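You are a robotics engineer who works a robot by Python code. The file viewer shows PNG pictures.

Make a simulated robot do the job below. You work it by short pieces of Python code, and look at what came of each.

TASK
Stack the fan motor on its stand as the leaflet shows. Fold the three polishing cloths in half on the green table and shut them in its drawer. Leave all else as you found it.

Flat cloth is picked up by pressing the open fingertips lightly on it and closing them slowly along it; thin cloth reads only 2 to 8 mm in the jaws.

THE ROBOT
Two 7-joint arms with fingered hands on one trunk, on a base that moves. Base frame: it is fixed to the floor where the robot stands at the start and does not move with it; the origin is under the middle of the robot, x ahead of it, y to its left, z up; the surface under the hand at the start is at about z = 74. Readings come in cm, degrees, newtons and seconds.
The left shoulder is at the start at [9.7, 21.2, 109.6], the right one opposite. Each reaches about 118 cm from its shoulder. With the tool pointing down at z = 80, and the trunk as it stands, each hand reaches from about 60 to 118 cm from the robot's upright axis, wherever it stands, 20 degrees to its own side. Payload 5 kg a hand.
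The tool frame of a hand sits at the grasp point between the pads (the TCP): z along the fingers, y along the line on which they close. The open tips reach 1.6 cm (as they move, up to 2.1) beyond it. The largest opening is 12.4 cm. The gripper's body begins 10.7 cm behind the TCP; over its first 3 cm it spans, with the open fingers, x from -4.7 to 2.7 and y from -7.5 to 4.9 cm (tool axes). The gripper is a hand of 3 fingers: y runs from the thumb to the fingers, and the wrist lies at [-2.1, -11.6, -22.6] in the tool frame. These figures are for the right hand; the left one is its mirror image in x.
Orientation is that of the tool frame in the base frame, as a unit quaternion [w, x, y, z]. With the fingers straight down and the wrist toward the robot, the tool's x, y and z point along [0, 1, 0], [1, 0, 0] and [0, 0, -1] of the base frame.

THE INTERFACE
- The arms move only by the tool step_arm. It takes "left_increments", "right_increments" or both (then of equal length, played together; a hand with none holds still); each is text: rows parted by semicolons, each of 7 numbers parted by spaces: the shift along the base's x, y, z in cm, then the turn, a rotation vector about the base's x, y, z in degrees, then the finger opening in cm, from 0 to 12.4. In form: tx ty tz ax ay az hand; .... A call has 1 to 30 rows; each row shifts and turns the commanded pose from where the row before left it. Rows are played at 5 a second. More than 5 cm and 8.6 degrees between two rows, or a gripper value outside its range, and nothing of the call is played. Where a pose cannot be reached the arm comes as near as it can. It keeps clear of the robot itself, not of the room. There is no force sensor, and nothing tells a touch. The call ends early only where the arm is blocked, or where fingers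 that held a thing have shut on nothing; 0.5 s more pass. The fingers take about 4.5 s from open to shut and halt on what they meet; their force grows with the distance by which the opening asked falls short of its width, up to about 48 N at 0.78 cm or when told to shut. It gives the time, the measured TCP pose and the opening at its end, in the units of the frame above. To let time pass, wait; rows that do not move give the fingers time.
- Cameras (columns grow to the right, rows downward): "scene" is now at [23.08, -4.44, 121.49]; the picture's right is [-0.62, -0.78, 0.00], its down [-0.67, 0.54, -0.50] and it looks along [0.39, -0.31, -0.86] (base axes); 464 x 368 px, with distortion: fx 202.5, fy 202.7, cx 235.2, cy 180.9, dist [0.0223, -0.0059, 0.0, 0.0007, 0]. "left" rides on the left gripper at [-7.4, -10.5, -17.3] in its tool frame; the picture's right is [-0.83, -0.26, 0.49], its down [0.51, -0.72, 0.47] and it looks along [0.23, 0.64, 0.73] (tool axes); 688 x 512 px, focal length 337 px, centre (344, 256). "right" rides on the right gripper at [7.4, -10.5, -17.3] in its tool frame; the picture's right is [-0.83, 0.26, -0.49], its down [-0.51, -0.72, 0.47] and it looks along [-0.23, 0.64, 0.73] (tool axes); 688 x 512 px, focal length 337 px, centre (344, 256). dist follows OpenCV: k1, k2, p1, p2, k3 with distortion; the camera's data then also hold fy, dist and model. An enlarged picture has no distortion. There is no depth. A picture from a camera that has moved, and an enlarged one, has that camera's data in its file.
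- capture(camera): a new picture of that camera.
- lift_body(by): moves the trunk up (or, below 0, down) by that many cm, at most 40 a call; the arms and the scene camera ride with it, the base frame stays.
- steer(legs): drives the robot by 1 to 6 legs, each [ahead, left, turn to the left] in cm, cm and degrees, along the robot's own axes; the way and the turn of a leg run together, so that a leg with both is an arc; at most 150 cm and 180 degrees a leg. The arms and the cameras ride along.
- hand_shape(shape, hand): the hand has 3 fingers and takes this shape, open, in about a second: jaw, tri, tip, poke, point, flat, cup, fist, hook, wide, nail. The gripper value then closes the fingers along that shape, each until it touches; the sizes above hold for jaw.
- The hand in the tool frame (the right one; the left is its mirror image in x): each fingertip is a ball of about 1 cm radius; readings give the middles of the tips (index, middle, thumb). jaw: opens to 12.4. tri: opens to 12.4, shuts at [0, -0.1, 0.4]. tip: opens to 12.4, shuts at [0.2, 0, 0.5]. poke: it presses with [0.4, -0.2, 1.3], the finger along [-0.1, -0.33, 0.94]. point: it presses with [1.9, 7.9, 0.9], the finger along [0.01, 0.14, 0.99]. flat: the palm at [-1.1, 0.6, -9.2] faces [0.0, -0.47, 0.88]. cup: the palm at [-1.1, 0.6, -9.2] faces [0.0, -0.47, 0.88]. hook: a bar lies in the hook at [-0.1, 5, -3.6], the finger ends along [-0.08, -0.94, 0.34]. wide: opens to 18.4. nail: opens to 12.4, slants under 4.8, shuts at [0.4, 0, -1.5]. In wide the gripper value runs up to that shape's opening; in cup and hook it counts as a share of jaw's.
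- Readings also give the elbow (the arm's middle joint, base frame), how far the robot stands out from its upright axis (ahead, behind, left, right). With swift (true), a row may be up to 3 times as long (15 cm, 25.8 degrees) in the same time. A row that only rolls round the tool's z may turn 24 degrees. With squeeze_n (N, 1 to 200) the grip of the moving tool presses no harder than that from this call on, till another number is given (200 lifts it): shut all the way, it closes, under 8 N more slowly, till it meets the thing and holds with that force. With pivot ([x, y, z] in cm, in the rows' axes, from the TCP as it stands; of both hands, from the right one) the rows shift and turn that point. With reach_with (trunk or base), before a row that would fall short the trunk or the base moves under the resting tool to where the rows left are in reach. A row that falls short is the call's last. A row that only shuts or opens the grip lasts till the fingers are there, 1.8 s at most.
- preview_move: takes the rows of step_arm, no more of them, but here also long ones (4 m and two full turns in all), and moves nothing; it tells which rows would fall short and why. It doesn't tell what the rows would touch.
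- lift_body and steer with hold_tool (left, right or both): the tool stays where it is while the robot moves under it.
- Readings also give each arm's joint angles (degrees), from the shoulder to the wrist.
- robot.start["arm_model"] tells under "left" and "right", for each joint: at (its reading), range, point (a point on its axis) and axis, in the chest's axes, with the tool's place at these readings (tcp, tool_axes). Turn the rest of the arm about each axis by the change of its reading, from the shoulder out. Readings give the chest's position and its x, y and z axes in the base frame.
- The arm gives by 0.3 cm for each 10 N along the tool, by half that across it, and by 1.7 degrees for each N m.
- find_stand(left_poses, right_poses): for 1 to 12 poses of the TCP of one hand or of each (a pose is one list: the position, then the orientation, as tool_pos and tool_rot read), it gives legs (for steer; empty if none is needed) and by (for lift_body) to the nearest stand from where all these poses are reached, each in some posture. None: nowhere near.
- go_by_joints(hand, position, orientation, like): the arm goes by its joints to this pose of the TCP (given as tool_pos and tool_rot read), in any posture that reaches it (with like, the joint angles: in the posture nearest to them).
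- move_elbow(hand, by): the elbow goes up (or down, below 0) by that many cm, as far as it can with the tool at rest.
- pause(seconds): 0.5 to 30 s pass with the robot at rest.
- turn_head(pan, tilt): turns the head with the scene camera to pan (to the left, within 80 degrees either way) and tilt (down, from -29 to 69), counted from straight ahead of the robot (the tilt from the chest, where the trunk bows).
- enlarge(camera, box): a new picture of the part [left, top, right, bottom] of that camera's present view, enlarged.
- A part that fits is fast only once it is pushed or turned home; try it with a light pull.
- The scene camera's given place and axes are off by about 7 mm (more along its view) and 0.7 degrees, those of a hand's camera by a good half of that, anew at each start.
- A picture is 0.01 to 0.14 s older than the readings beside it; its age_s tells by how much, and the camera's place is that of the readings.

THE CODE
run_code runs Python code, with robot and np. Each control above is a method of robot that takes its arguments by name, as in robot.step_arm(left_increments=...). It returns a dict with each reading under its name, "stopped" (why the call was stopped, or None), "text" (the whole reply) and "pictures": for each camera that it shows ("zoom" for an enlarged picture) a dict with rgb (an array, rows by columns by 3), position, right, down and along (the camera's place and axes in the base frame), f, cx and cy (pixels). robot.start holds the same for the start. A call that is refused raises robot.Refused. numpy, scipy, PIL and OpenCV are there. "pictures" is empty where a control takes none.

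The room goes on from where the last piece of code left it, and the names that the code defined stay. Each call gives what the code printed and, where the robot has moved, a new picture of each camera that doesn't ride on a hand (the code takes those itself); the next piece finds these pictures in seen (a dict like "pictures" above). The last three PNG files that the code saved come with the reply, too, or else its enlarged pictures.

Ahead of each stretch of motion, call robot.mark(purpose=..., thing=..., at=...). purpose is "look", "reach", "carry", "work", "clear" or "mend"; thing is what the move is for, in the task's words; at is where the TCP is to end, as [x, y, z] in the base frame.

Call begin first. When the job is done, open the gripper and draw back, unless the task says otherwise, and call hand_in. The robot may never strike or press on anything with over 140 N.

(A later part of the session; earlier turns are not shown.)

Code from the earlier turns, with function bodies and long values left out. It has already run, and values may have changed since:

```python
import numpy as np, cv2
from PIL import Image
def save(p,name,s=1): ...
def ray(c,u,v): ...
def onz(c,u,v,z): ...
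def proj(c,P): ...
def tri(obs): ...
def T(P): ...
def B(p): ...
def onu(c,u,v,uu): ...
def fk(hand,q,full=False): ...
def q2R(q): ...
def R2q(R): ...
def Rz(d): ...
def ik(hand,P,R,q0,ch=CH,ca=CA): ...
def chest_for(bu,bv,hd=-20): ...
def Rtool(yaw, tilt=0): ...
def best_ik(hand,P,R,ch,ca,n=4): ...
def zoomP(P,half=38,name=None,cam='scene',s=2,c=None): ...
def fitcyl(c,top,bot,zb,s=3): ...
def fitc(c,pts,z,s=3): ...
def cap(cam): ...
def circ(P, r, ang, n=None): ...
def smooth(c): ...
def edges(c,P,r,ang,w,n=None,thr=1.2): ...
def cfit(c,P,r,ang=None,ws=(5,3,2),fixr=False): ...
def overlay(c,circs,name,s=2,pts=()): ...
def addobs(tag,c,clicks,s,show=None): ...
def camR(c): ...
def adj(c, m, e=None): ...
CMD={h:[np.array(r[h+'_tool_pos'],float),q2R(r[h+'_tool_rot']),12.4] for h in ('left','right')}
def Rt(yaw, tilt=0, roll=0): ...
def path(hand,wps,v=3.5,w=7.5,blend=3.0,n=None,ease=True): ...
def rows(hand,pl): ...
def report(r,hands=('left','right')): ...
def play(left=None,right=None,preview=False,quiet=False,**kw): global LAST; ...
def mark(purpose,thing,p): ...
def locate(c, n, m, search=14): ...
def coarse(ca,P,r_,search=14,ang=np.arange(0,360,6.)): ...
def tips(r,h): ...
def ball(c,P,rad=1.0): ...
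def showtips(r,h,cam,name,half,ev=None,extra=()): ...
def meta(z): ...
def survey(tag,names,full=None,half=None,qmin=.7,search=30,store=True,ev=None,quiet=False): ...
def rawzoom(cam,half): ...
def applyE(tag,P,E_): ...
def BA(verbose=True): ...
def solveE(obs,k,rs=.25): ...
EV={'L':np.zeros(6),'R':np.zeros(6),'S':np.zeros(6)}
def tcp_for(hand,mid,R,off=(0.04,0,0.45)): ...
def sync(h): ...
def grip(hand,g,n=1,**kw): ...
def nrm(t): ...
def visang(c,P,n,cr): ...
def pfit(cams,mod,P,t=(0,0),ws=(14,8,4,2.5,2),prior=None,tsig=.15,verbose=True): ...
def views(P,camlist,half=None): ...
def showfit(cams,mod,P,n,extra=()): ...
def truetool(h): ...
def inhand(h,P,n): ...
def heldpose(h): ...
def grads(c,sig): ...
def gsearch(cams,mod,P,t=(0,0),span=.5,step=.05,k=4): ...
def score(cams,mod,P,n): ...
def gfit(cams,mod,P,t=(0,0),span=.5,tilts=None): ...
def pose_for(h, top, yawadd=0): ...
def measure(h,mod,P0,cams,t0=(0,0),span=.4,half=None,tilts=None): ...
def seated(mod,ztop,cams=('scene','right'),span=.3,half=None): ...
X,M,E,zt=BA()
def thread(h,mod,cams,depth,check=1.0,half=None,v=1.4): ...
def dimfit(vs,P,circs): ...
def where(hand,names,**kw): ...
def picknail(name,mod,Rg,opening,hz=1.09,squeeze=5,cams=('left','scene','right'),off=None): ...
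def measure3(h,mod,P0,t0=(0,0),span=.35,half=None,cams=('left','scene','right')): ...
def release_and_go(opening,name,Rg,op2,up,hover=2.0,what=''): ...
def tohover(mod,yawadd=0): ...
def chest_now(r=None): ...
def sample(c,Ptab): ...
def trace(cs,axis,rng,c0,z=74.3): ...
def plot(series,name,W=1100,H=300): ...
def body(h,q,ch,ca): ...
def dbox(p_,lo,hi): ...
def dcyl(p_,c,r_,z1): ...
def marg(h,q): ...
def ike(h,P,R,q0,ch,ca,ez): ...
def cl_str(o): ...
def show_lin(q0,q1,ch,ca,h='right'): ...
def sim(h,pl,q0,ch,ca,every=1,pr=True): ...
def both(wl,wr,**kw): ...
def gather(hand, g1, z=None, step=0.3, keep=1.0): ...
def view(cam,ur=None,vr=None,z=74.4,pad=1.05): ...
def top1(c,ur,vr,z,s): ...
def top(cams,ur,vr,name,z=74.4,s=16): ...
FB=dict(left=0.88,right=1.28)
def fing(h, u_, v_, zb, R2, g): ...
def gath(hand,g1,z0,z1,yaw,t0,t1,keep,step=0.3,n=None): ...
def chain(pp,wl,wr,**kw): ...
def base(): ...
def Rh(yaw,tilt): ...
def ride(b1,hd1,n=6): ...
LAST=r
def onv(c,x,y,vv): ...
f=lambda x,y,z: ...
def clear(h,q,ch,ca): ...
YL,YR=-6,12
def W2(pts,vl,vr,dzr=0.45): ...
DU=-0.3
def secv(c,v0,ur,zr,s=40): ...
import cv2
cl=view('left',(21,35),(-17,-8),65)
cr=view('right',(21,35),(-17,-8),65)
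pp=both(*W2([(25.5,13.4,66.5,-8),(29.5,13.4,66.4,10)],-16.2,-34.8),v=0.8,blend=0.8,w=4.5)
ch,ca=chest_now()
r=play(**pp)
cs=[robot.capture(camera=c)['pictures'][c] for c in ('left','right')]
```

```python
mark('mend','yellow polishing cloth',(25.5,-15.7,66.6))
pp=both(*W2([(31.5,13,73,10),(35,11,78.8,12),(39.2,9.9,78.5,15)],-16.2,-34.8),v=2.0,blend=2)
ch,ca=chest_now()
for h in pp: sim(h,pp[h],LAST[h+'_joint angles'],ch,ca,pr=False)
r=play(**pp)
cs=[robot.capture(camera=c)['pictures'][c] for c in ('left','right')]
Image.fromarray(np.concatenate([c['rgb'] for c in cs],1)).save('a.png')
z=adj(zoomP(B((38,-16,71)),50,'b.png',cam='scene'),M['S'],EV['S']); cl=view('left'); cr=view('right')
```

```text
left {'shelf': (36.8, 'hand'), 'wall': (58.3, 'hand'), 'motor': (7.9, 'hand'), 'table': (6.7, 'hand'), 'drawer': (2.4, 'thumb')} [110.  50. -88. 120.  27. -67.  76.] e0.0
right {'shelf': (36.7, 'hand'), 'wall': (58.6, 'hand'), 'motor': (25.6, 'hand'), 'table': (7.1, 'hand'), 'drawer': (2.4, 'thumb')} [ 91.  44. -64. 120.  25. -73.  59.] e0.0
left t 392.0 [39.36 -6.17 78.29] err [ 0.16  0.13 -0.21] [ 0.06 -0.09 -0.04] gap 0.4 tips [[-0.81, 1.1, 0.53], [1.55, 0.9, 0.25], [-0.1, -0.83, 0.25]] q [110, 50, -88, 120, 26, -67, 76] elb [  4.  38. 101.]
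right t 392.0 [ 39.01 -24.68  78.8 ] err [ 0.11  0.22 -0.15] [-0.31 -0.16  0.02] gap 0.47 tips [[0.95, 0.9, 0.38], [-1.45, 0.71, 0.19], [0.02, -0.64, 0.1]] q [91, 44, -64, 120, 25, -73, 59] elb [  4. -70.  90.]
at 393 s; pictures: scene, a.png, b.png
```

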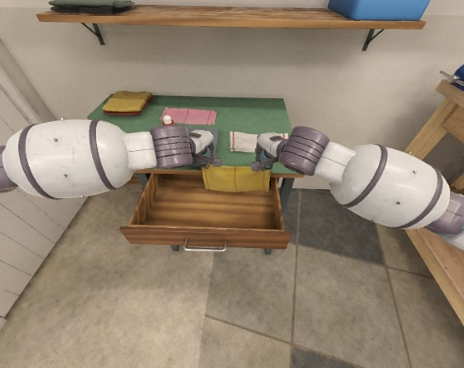

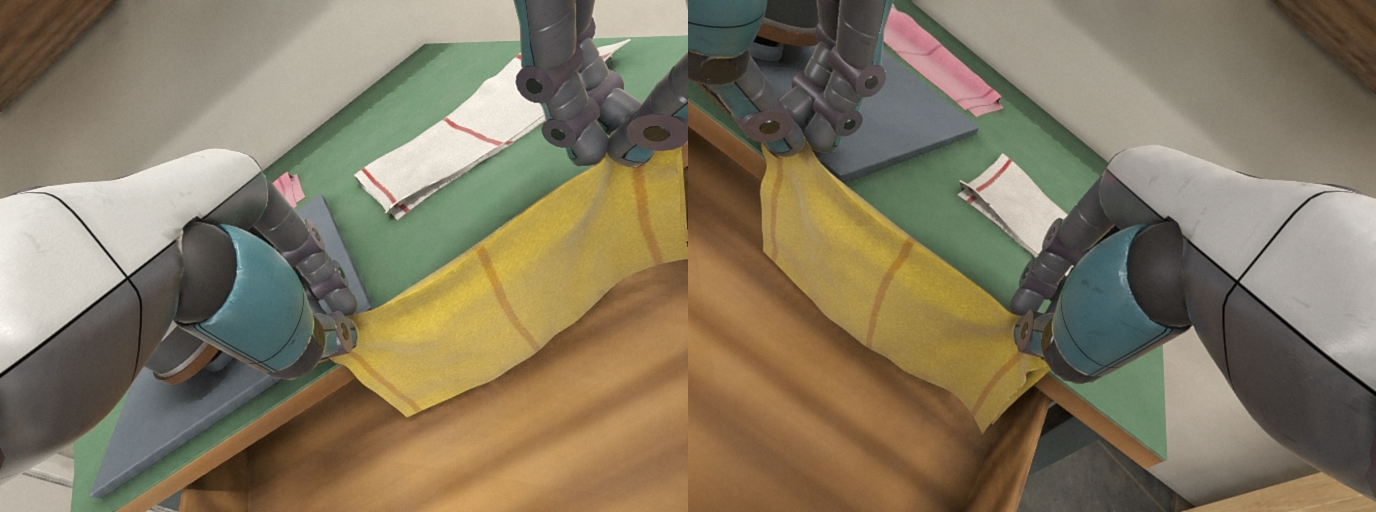

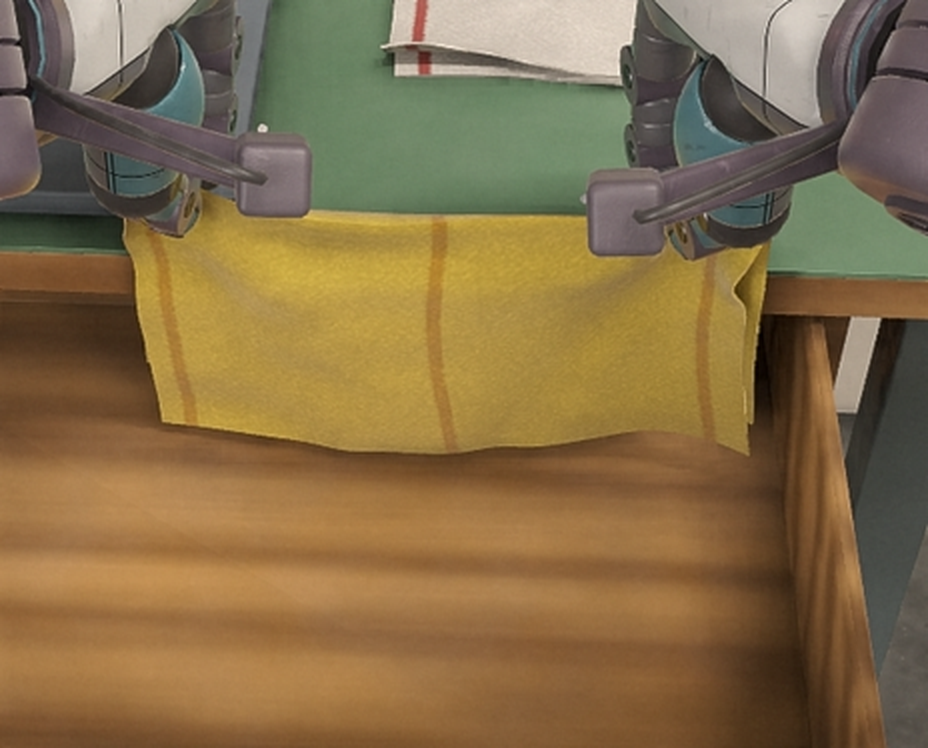

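```python
for nm,ob in dict(rc=[(z,749/2,456/2),(cr,983-688,433)],rs=[(z,708/2,443/2),(cr,975-688,419),(cl,659,264)],mid=[(z,451/2,453/2),(cr,868-688,346),(cl,537,349)],ls=[(z,193/2,426/2),(cr,775-688,263),(cl,419,411)],lc=[(z,162/2,421/2),(cl,408,416),(cr,764-688,251)]).items():
    P,e=tri(ob); print(nm,T(P),e)
zoomP(B((39,-28,71)),18,'a.png',cam='scene')
zr=robot.enlarge(camera='right',box=[250,320,410,440])['pictures']['zoom']; save(zr,'b.png')
```

```text
rc [ 38.38 -28.37  65.66] [0.05, 0.05]
rs [ 39.15 -26.98  65.55] [0.18, 0.26, 0.16]
mid [ 39.05 -16.31  64.48] [0.07, 0.09, 0.06]
ls [40.13 -5.38 64.08] [0.1, 0.24, 0.32]
lc [40.08 -4.22 64.44] [0.14, 0.36, 0.31]
at 393 s; pictures: a.png, b.png
```

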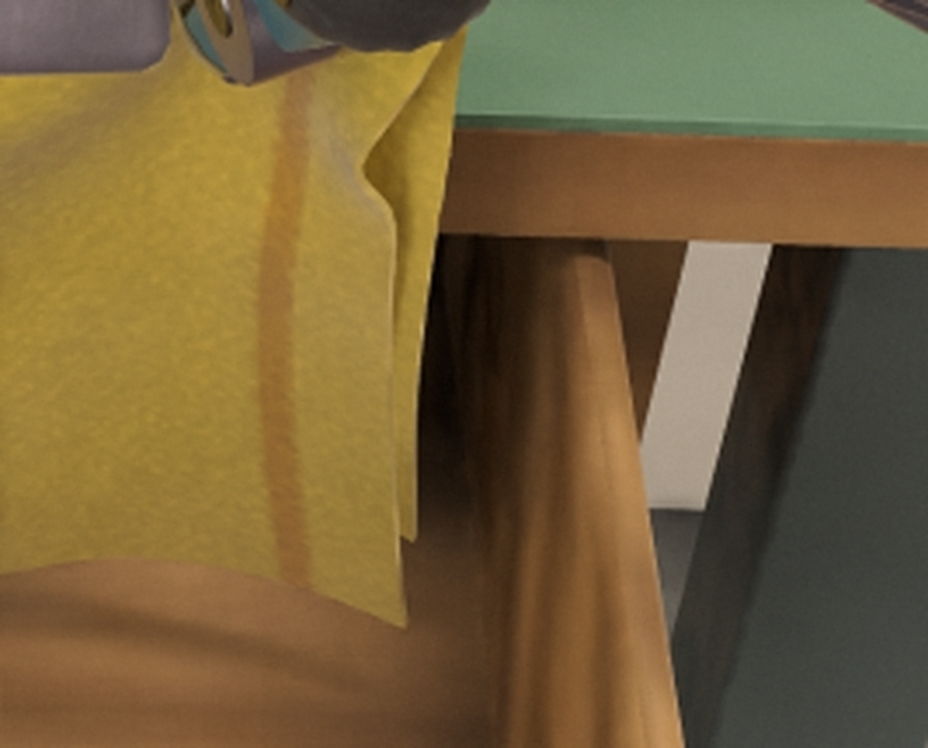

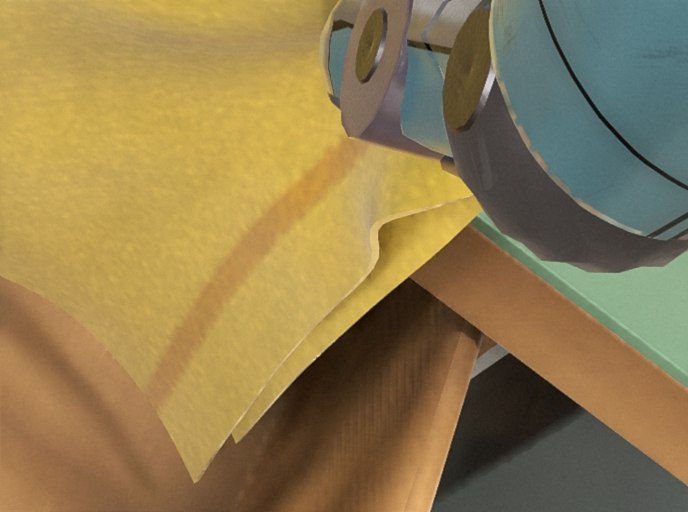

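```python
pp=both(*W2([(38.7,9.9,76.6,15),(37.9,9.9,75.0,15),(34.9,9.9,71.3,15),(31.6,9.9,68.0,14)],-16.2,-34.8),v=1.3,blend=1)
ch,ca=chest_now()
for h in pp: sim(h,pp[h],LAST[h+'_joint angles'],ch,ca,pr=False)
r=play(**pp)
top(['scene','left','right'],(22,46),(-33,0),'a.png',z=64.5,s=14)
cs=[robot.capture(camera=c)['pictures'][c] for c in ('left','right')]
Image.fromarray(np.concatenate([c['rgb'] for c in cs],1)).save('b.png')
```

```text
left {'shelf': (37.3, 'hand'), 'wall': (58.5, 'hand'), 'motor': (7.9, 'hand'), 'table': (4.2, 'hand'), 'drawer': (3.9, 'thumb')} [101.  51. -93. 125.  13. -68.  84.] e0.0
right {'shelf': (37.2, 'hand'), 'wall': (58.7, 'hand'), 'motor': (25.9, 'hand'), 'table': (4.7, 'hand'), 'drawer': (2.4, 'thumb')} [ 80.  47. -68. 125.  13. -71.  65.] e0.0
left t 396.8 [31.71 -6.14 67.89] err [ 0.11  0.16 -0.11] [-0.15 -0.27  0.03] gap 0.4 tips [[-0.81, 1.1, 0.53], [1.55, 0.9, 0.25], [-0.1, -0.83, 0.25]] q [100, 52, -92, 125, 12, -68, 84] elb [ 1. 39. 95.]
right t 396.8 [ 31.37 -24.71  68.33] err [ 0.07  0.19 -0.12] [-0.15 -0.05 -0.03] gap 0.47 tips [[0.95, 0.9, 0.38], [-1.45, 0.71, 0.19], [0.02, -0.64, 0.1]] q [80, 46, -69, 125, 12, -71, 65] elb [ -1. -71.  85.]
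at 397 s; pictures: scene, a.png, b.png
```

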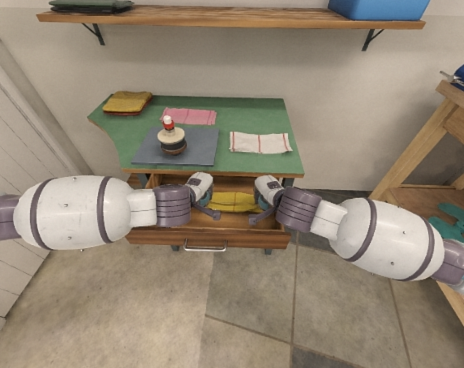

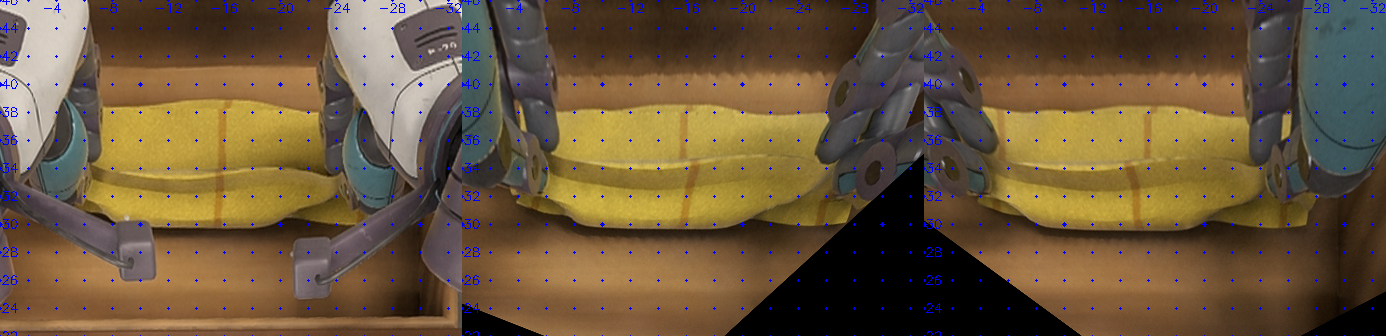

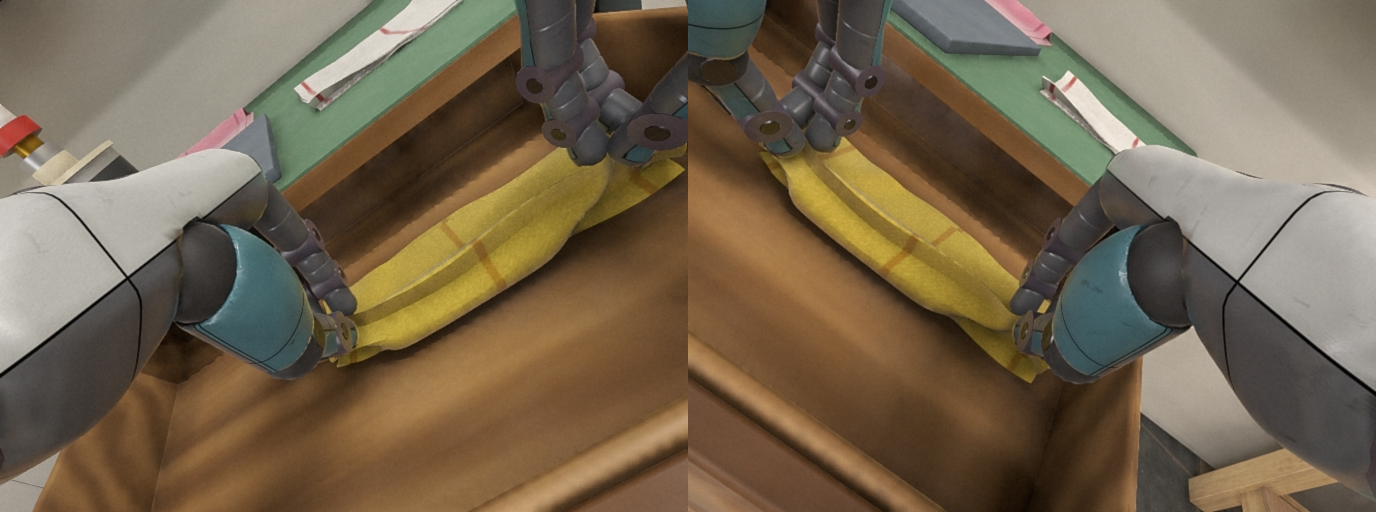

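```python
pp=both(*W2([(29.8,9.9,67.2,13),(28.5,9.9,66.5,12)],-16.2,-34.8),v=0.9,blend=0.5)
ch,ca=chest_now()
for h in pp: sim(h,pp[h],LAST[h+'_joint angles'],ch,ca,pr=False)
r=play(**pp)
top(['scene','left','right'],(22,46),(-33,0),'a.png',z=64.5,s=14)
cs=[robot.capture(camera=c)['pictures'][c] for c in ('left','right')]
Image.fromarray(np.concatenate([c['rgb'] for c in cs],1)).save('b.png')
```

```text
left {'shelf': (49.5, 'hand'), 'wall': (66.2, 'hand'), 'motor': (13.3, 'hand'), 'table': (6.1, 'hand'), 'drawer': (0.7, 'thumb')} [ 99.  52. -93. 127.  12. -70.  84.] e0.0
right {'shelf': (49.4, 'hand'), 'wall': (66.4, 'hand'), 'motor': (28.8, 'hand'), 'table': (6.4, 'hand'), 'drawer': (0.7, 'thumb')} [ 78.  47. -69. 127.  12. -73.  67.] e0.0
left t 398.3 [28.59 -6.12 66.36] err [ 0.09  0.18 -0.14] [-0.05 -0.16  0.12] gap 0.4 tips [[-0.81, 1.1, 0.53], [1.55, 0.9, 0.25], [-0.1, -0.83, 0.25]] q [99, 52, -94, 127, 12, -70, 85] elb [-0. 39. 95.]
right t 398.3 [ 28.29 -24.74  66.78] err [ 0.09  0.16 -0.17] [-0.24 -0.28  0.06] gap 0.47 tips [[0.95, 0.9, 0.38], [-1.45, 0.71, 0.19], [0.02, -0.64, 0.1]] q [79, 47, -70, 127, 11, -72, 67] elb [ -2. -72.  85.]
at 398 s; pictures: scene, a.png, b.png
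```

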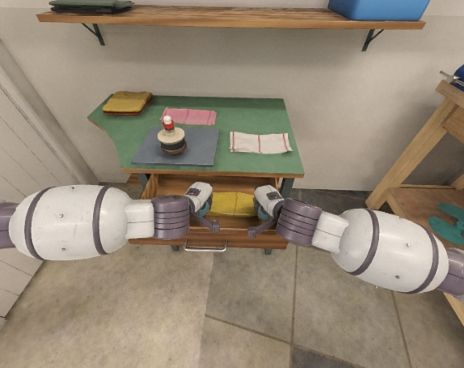

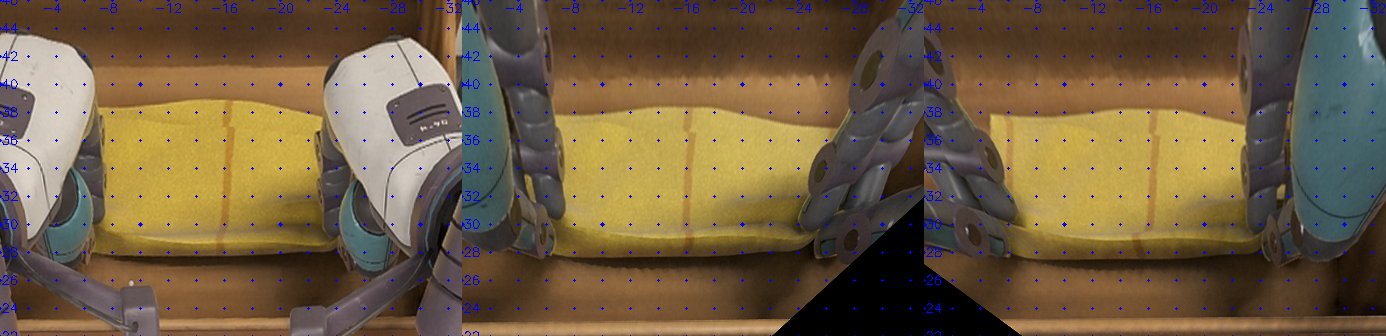

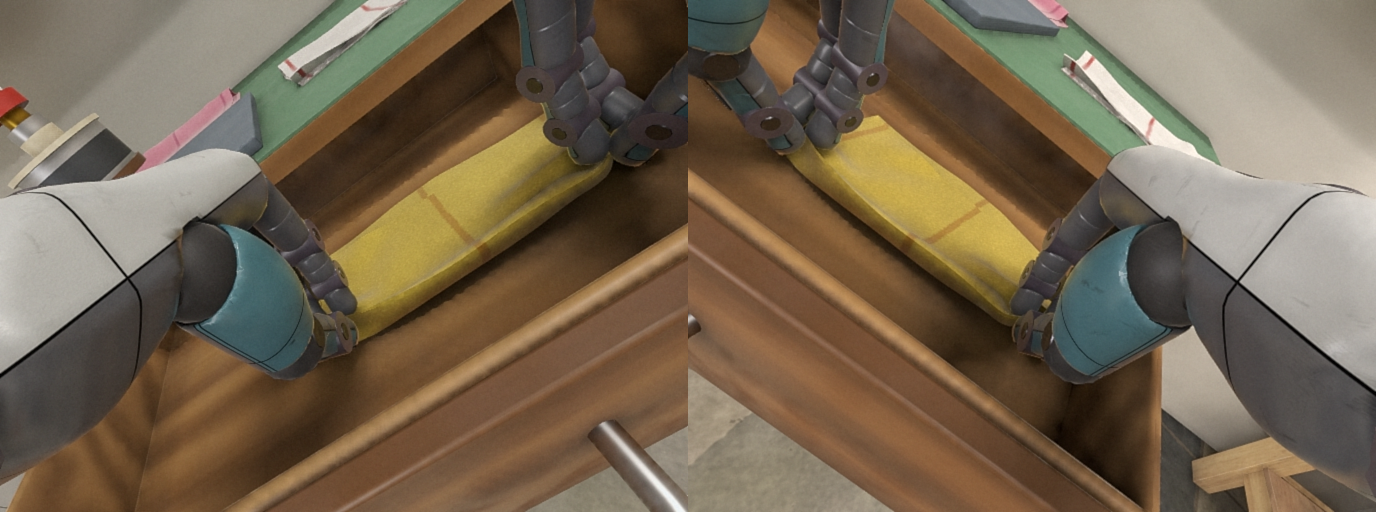

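```python
mark('clear','yellow polishing cloth',(36,-16,80))
def W3(pts,vl,vr,dzr=0.45,du=None):
    du=DU if du is None else du
    wl=[((u_,vl+dv,z_),None if t_ is None else Rt(YL,t_),g_) for u_,dv,z_,t_,g_ in pts]
    wr=[((u_+du,vr+dv,z_+dzr),None if t_ is None else Rt(YR,t_),g_) for u_,dv,z_,t_,g_ in pts]
    return wl,wr
pp=both(*W3([(29.5,9.9,67.1,10,3.4)],-16.2,-34.8),n=7,ease=False)
pp=chain(pp,*W3([(29.9,9.9,71,8,3.6),(32,9.5,77,5,3.6)],-16.2,-34.8),v=2.0,blend=2)
ch,ca=chest_now()
for h in pp: sim(h,pp[h],LAST[h+'_joint angles'],ch,ca,pr=False)
r=play(**pp)
top(['scene','left','right'],(22,46),(-33,0),'a.png',z=64.5,s=14)
cs=[robot.capture(camera=c)['pictures'][c] for c in ('left','right')]
Image.fromarray(np.concatenate([c['rgb'] for c in cs],1)).save('b.png')
```

```text
left {'shelf': (42.4, 'hand'), 'wall': (64.1, 'hand'), 'motor': (12.1, 'hand'), 'table': (7.1, 'hand'), 'drawer': (0.9, 'thumb')} [111.  51. -88. 126.  36. -74.  75.] e0.0
right {'shelf': (42.4, 'hand'), 'wall': (64.4, 'hand'), 'motor': (28.0, 'hand'), 'table': (7.5, 'hand'), 'drawer': (0.9, 'thumb')} [ 91.  45. -64. 126.  34. -82.  60.] e0.0
left t 401.6 [32.08 -6.6  76.9 ] err [ 0.08  0.1  -0.1 ] [-0.31 -0.2  -0.04] gap 3.42 tips [[-0.76, 2.64, 0.55], [1.52, 2.69, 0.52], [0.0, -2.88, 0.32]] q [111, 51, -88, 126, 36, -73, 75] elb [  3.  38. 101.]
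right t 401.6 [ 31.76 -25.1   77.34] err [ 0.06  0.2  -0.11] [-0.28 -0.12  0.11] gap 3.56 tips [[0.92, 2.77, 0.54], [-1.51, 2.86, 0.48], [-0.03, -2.93, 0.39]] q [90, 45, -64, 126, 33, -82, 59] elb [  3. -70.  90.]
at 402 s; pictures: scene, a.png, b.png
```

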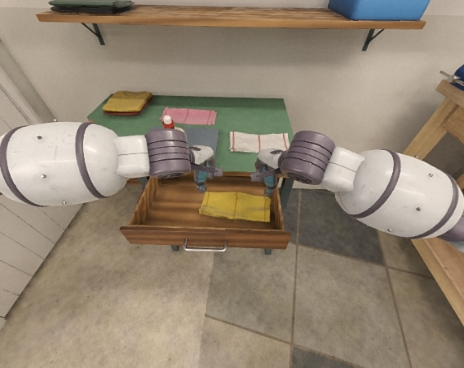

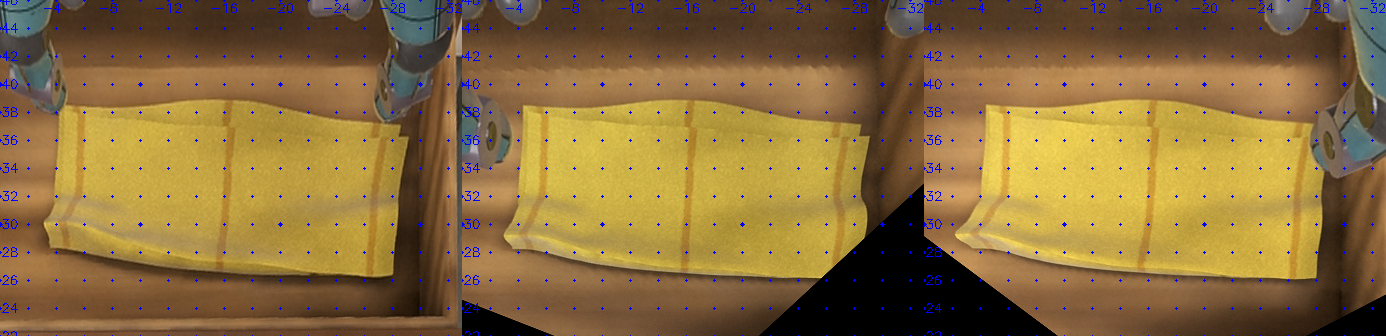

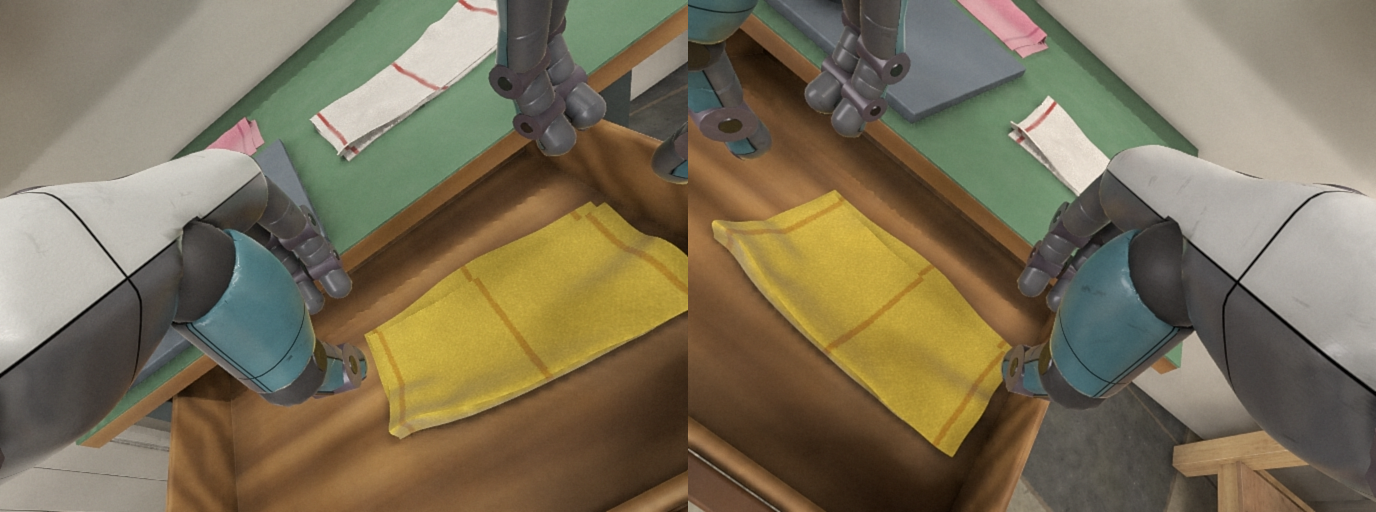

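```python
cl=view('left'); cr=view('right')
P,e=tri([(cl,390,431),(cr,713-688,222)]); print('apex',T(P),e)
P,e=tri([(cl,400,438),(cr,712-688,237)]); print('crease end',T(P),e)
top(['scene'],(44,70),(-42,-8),'a.png',z=74.6,s=24)
zl=view('left',(50,65),(-38,-12),75); zr=view('right',(50,65),(-24,-12),75)
Image.fromarray(np.concatenate([zl['rgb'],zr['rgb']],1)).save('b.png')
zoomP(B((31,-16,65)),45,'c.png',cam='scene')
print(FB)
```

```text
apex [28.24 -3.91 67.12] [0.05, 0.05]
crease end [27.98 -3.92 65.51] [0.06, 0.06]
{'left': 0.88, 'right': 1.28}
at 402 s; pictures: a.png, b.png, c.png
```

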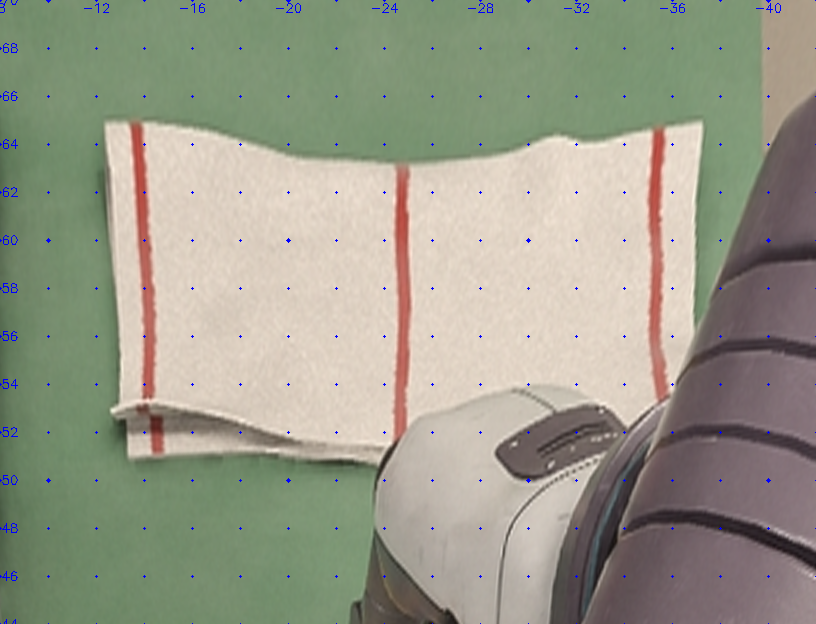

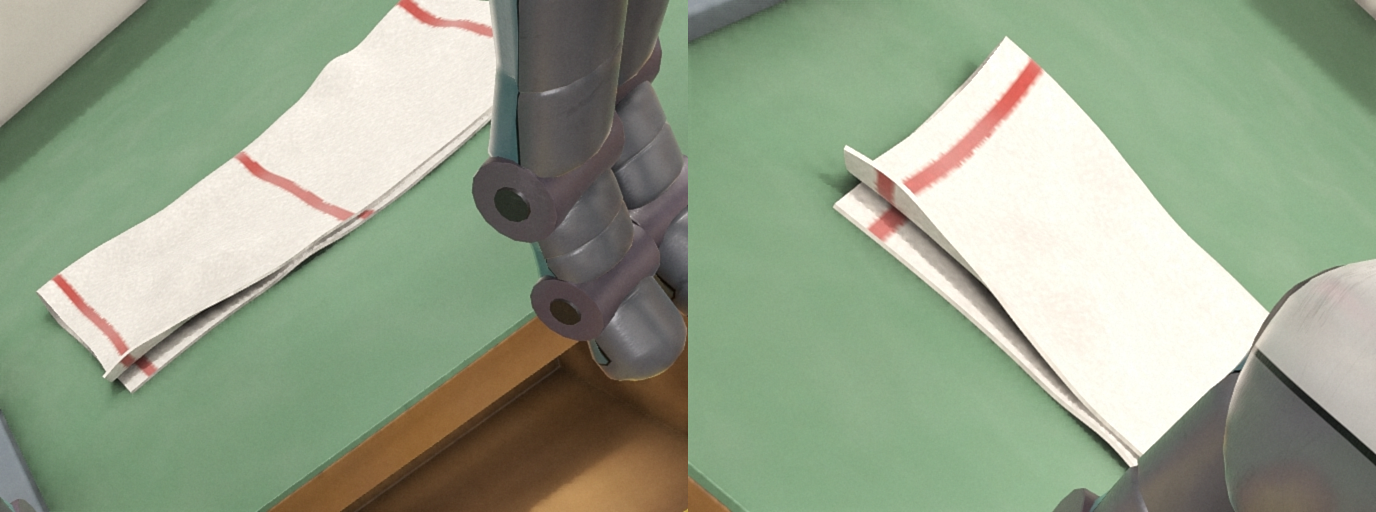

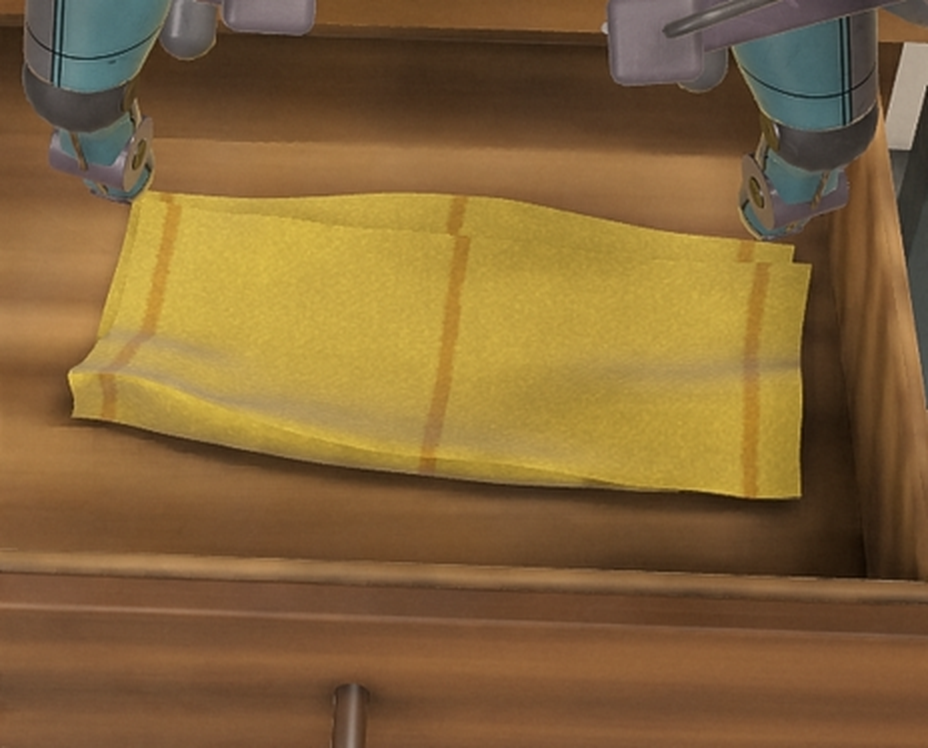

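```python
cs_=view('scene')
def sp(u_,v_,z_=74.6):
    q=proj(cs_,np.array([B((u_,v_,z_))]))[0]; return (cs_,q[0],q[1])
for nm,ob in dict(lc=[sp(64.95,-12.35),(zl,38,291),(zr,1006-688,37)],ls=[sp(64.9,-13.7),(zl,59,275),(zr,1036-688,64)],mid=[sp(63.2,-24.75),(zl,240,155)],bump=[sp(64.35,-31.1),(zl,331,62)],rs=[sp(64.7,-35.45),(zl,403,-2)],e=[sp(51,-13.3),(zl,132,391),(zr,834-688,206)]).items():
    P,e=tri(ob); print(nm,T(P),e)
```

```text
lc [ 63.38 -12.48  75.51] [0.09, 0.15, 0.09]
ls [ 62.99 -13.81  75.67] [0.13, 0.21, 0.13]
mid [ 62.87 -24.85  74.67] [0.18, 0.18]
bump [ 63.17 -30.94  75.29] [0.08, 0.08]
rs [ 62.94 -35.1   75.64] [0.09, 0.09]
e [ 51.27 -13.32  74.28] [0.1, 0.09, 0.07]
at 402 s; pictures: none, as the robot has not moved
```

```python
YL,YR=-6,10
G=3.4; TT=-5
PL=fing('left',65.1,-15.3,74.15,Rt(YL,TT),G); PR=fing('right',65.1,-34.3,74.15,Rt(YR,TT),G); print(PL,PR)
mark('reach','white polishing cloth',PL)
up=np.array([0,0,1.])
wl=[((37,-8,81),Rt(YL,3),None),((52,-13,82),Rt(YL,0),None),(PL+up*4.5,Rt(YL,TT),G),(PL+up*1.6,None,None)]
wr=[((37,-26.7,81.4),Rt(YR,3),None),((52,-32,82.4),Rt(YR,0),None),(PR+up*4.5,Rt(YR,TT),G),(PR+up*1.6,None,None)]
pp=both(wl,wr,v=3.0,blend=2.5)
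ch,ca=chest_now()
for h in pp: sim(h,pp[h],LAST[h+'_joint angles'],ch,ca,pr=False)
r=play(**pp,preview=True)
if 'every row is in reach' in r['text']:
    r=play(**pp)
    for h in pp: print(h,[T(p_).round(2).tolist() for p_ in tips(LAST,h)])
    top(['scene','left','right'],(50,70),(-41,-9),'a.png',z=75.2,s=14)
    cs=[robot.capture(camera=c)['pictures'][c] for c in ('left','right')]
    Image.fromarray(np.concatenate([c['rgb'] for c in cs],1)).save('b.png')
```

```text
[ 62.5  -15.41  75.74] [ 62.5  -34.37  76.14]
left {'shelf': (15.1, 'wrist'), 'wall': (32.3, 'hand'), 'motor': (8.8, 'fore'), 'table': (7.0, 'hand'), 'drawer': (12.8, 'thumb')} [117.  17. -84.  61.  61. -63.  41.] e0.0
right {'shelf': (14.7, 'wrist'), 'wall': (32.3, 'hand'), 'motor': (27.6, 'hand'), 'table': (7.4, 'hand'), 'drawer': (11.8, 'thumb')} [105.  28. -60.  65.  53. -69.  23.] e0.0
14 every row is in reach
left fingertips at the last pose, as now bent (base frame): [[55.6, -37.6, 76.5], [56.6, -35.6, 76.5], [51.0, -34.5, 77.1]]
right fingertips at the last pose, as now bent (base frame): [[49.9, -53.1, 76.9], [49.5, -55.5, 76.9], [44.2, -53.0, 77.5]]
left t 404.9 [ 62.63 -15.24  77.3 ] err [ 0.13  0.17 -0.04] [-0.31 -0.05  0.08] gap 3.42 tips [[-0.76, 2.64, 0.55], [1.52, 2.69, 0.52], [0.0, -2.88, 0.32]] q [117, 18, -84, 60, 61, -63, 41] elb [ 18.  15. 102.]
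right t 404.9 [ 62.45 -34.15  77.63] err [-0.05  0.22 -0.11] [-0.17 -0.09  0.1 ] gap 3.49 tips [[0.9, 2.72, 0.49], [-1.65, 2.71, 0.51], [0.04, -2.84, 0.42]] q [105, 28, -61, 66, 53, -69, 23] elb [ 14. -58.  96.]
left [[65.12, -16.26, 76.53], [65.41, -14.0, 76.54], [59.75, -14.94, 77.23]]
right [[64.92, -32.8, 76.9], [65.35, -35.31, 76.89], [59.62, -34.62, 77.46]]
at 405 s; pictures: scene, a.png, b.png
```

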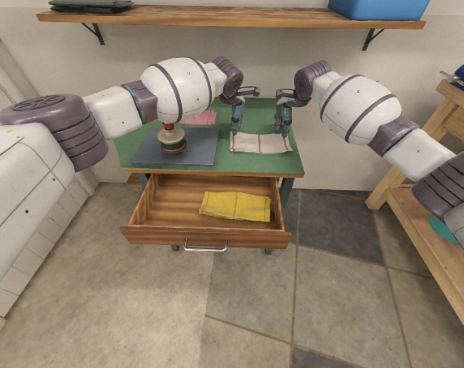

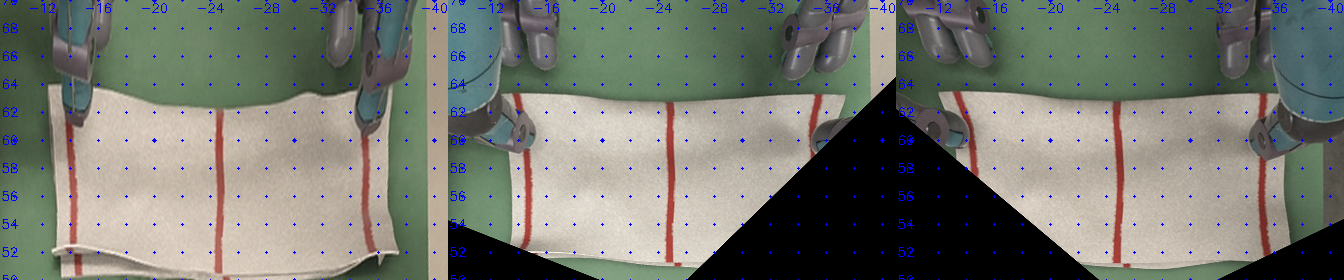

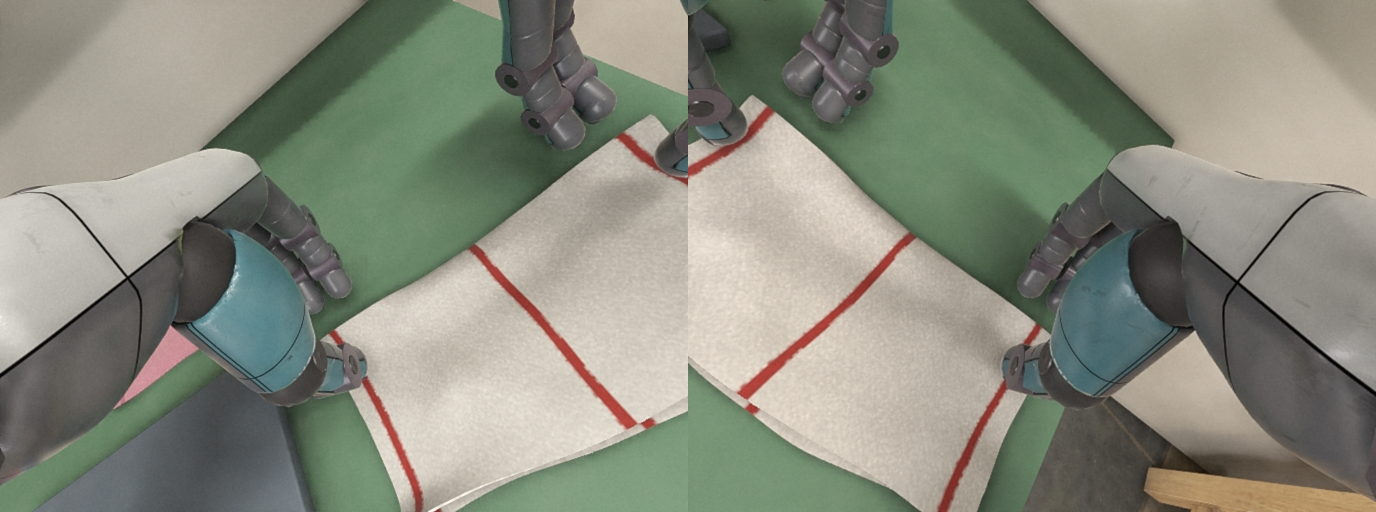

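```python
pp=both([(PL+[-0.1,-0.4,-0.1],None,None)],[(PR+[-0.05,0.2,-0.1],None,None)],v=0.7)
r=play(**pp)
zl0=T(CMD['left'][0])[2]; zr0=T(CMD['right'][0])[2]
r=play(left=gath('left',0,zl0,zl0-0.2,YL,TT,-3,0.7),right=gath('right',0,zr0,zr0-0.2,YR,TT,-3,0.7),squeeze_n=6)
r=play(left=[tuple(CMD['left'])]*2,right=[tuple(CMD['right'])]*2,squeeze_n=20)
cs=[robot.capture(camera=c)['pictures'][c] for c in ('left','right')]
Image.fromarray(np.concatenate([c['rgb'] for c in cs],1)).save('b.png')
```

```text
left t 406.8 [ 62.44 -15.62  75.63] err [ 0.04  0.19 -0.01] [-0.29 -0.21  0.08] gap 3.46 tips [[-0.85, 2.67, 0.43], [1.52, 2.69, 0.52], [0.0, -2.88, 0.32]] q [116, 17, -85, 60, 60, -62, 42] elb [ 18.  14. 102.]
right t 406.8 [ 62.54 -33.98  76.22] err [0.1  0.2  0.18] [-0.15 -0.5   0.02] gap 3.35 tips [[0.87, 2.56, 0.52], [-1.65, 2.71, 0.51], [0.04, -2.84, 0.42]] q [104, 28, -61, 65, 52, -68, 23] elb [ 14. -58.  95.]
left t 409.7 [ 61.34 -15.54  75.42] err [ 0.13  0.15 -0.02] [-0.16 -0.19  0.17] gap 2.05 tips [[-0.79, 1.7, 0.42], [1.44, 1.83, 0.38], [-0.12, -1.46, 0.21]] q [116, 19, -86, 65, 57, -61, 46] elb [ 17.  16. 101.]
right t 409.7 [ 61.38 -34.07  75.93] err [0.1  0.31 0.09] [ 0.2  -0.53 -0.3 ] gap 2.34 tips [[0.75, 1.81, 0.4], [-1.45, 1.84, 0.41], [0.1, -1.53, 0.19]] q [102, 30, -61, 70, 50, -67, 26] elb [ 13. -60.  94.]
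left t 410.6 [ 61.25 -15.57  75.37] err [ 0.04  0.11 -0.07] [-0.19 -0.03  0.02] gap 1.08 tips [[-0.85, 1.23, 0.39], [1.48, 1.14, 0.31], [-0.12, -0.88, 0.08]] q [116, 19, -86, 65, 57, -61, 46] elb [ 17.  16. 101.]
right t 410.6 [ 61.24 -34.16  75.87] err [-0.04  0.22  0.03] [ 0.16 -0.37 -0.23] gap 1.26 tips [[0.94, 1.2, 0.23], [-1.51, 1.17, 0.28], [0.08, -0.65, 0.0]] q [102, 30, -61, 70, 51, -67, 26] elb [ 13. -60.  94.]
at 411 s; pictures: scene, b.png
```

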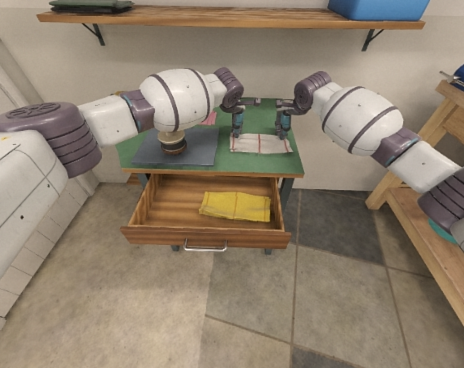

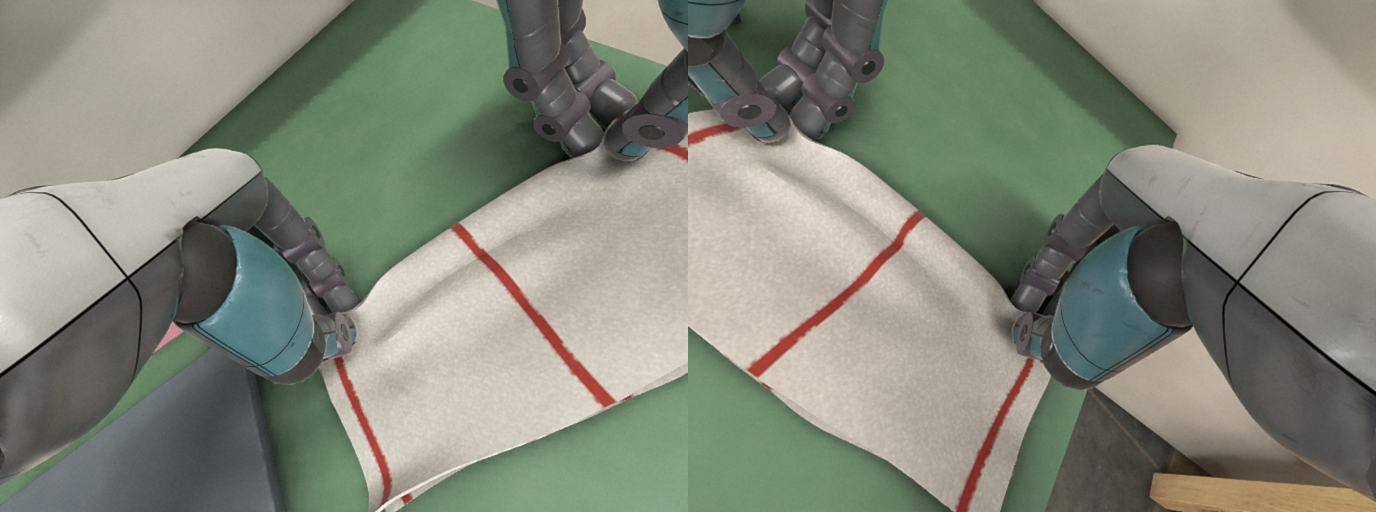

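```python
mark('carry','white polishing cloth',(32,-16.5,67))
pl0=T(CMD['left'][0]); pr0=T(CMD['right'][0]); print(pl0,pr0)
pp=both([(pl0+[-0.7,0,5],None,None)],[(pr0+[-0.7,0,5],None,None)],v=1.3)
r=play(**pp)
cs=[robot.capture(camera=c)['pictures'][c] for c in ('left','right')]
Image.fromarray(np.concatenate([c['rgb'] for c in cs],1)).save('b.png')
VL,VR=pl0[1],pr0[1]; DU=0.0
pts=[(57,0.5,87.5,-3),(50,2.5,90,-3),(36,7,89.5,-3),(24.5,8.6,86.5,-3),(23.5,8.6,83,-3)]
pp=both(*W2(pts,VL,VR),v=2.6)
p2=chain(pp,*W2([(22,8.6,76.5,-5),(26,8.6,72,-8),(30,8.6,68.3,-10),(32.3,8.6,67.2,-12)],VL,VR),v=1.5)
ch,ca=chest_now()
for h in pp: sim(h,p2[h],LAST[h+'_joint angles'],ch,ca,every=4)
```

```text
[ 61.21 -15.68  75.44] [ 61.27 -34.38  75.84]
left t 412.1 [ 60.62 -15.49  80.29] err [ 0.11  0.19 -0.15] [-0.09 -0.1   0.07] gap 0.86 tips [[-0.77, 1.03, 0.39], [1.5, 0.95, 0.35], [-0.12, -0.7, 0.15]] q [119, 21, -85, 68, 59, -64, 46] elb [ 18.  17. 104.]
right t 412.1 [ 60.59 -34.11  80.66] err [ 0.02  0.27 -0.18] [ 0.02 -0.15 -0.23] gap 0.61 tips [[0.77, 1.2, 0.47], [-1.48, 0.94, 0.27], [0.09, -0.71, 0.07]] q [105, 31, -60, 73, 52, -71, 27] elb [ 13. -61.  96.]
l 0 [ 60. -16.  82.] [120, 21, -85, 70, 60, -66, 47] e0.0 el [ 17.  18. 105.] s 17 w 35 m 12 t 11 d 22
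l 4 [ 54. -14.  89.] [123, 28, -83, 84, 61, -73, 52] e0.0 el [ 16.  23. 108.] s 17 w 41 m 18 t 18 d 27
l 8 [ 44. -11.  90.] [124, 37, -83, 103, 61, -78, 60] e0.0 el [ 12.  30. 108.] s 25 w 51 m 14 t 20 d 29
l 12 [34. -9. 89.] [123, 46, -83, 119, 60, -82, 67] e0.0 el [  7.  35. 108.] s 34 w 61 m 15 t 19 d 24
l 16 [25. -7. 86.] [120, 52, -84, 133, 56, -84, 75] e0.0 el [  4.  39. 107.] s 44 w 70 m 19 t 20 d 19
l 20 [23. -7. 81.] [116, 52, -87, 135, 50, -83, 77] e0.0 el [  3.  39. 104.] s 48 w 72 m 19 t 17 d 14
l 24 [23. -7. 75.] [112, 52, -90, 132, 46, -80, 77] e0.0 el [  3.  39. 102.] s 50 w 72 m 18 t 14 d 9
l 28 [27. -7. 71.] [110, 49, -91, 124, 47, -75, 74] e0.0 el [  4.  37. 100.] s 48 w 67 m 15 t 8 d 6
l 32 [32. -7. 68.] [109, 46, -92, 114, 50, -71, 68] e0.0 el [ 6. 35. 99.] s 45 w 62 m 11 t 2 d 7
l 33 [32. -7. 67.] [109, 45, -92, 112, 51, -71, 68] e0.0 el [ 6. 35. 99.] s 44 w 62 m 11 t 1 d 6
r 0 [ 60. -34.  82.] [106, 32, -60, 74, 53, -72, 27] e0.0 el [ 13. -61.  97.] s 17 w 35 m 33 t 12 d 18
r 4 [ 54. -33.  89.] [108, 36, -59, 87, 55, -81, 34] e0.0 el [ 12. -64.  99.] s 17 w 41 m 35 t 19 d 23
r 8 [ 44. -30.  90.] [106, 40, -58, 104, 54, -87, 44] e0.0 el [ 10. -67.  98.] s 24 w 51 m 32 t 20 d 23
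r 12 [ 34. -27.  90.] [103, 43, -58, 119, 53, -93, 55] e0.0 el [  8. -69.  97.] s 34 w 60 m 31 t 20 d 23
r 16 [ 25. -26.  86.] [99, 45, -60, 132, 51, -97, 64] e0.0 el [  6. -71.  95.] s 44 w 70 m 32 t 20 d 20
r 20 [ 23. -26.  81.] [95, 46, -63, 135, 45, -95, 66] e0.0 el [  4. -71.  92.] s 47 w 72 m 32 t 18 d 14
r 24 [ 23. -26.  76.] [91, 46, -66, 132, 42, -91, 65] e0.0 el [  3. -71.  90.] s 49 w 71 m 32 t 14 d 9
r 28 [ 27. -26.  72.] [90, 45, -67, 124, 42, -87, 61] e0.0 el [  3. -70.  89.] s 48 w 67 m 30 t 8 d 5
r 32 [ 32. -26.  68.] [90, 42, -68, 114, 44, -83, 56] e0.0 el [  5. -68.  88.] s 45 w 62 m 27 t 2 d 2
r 33 [ 32. -26.  68.] [90, 41, -68, 112, 44, -83, 55] e0.0 el [  5. -68.  88.] s 44 w 62 m 27 t 1 d 2
at 412 s; pictures: scene, b.png
```

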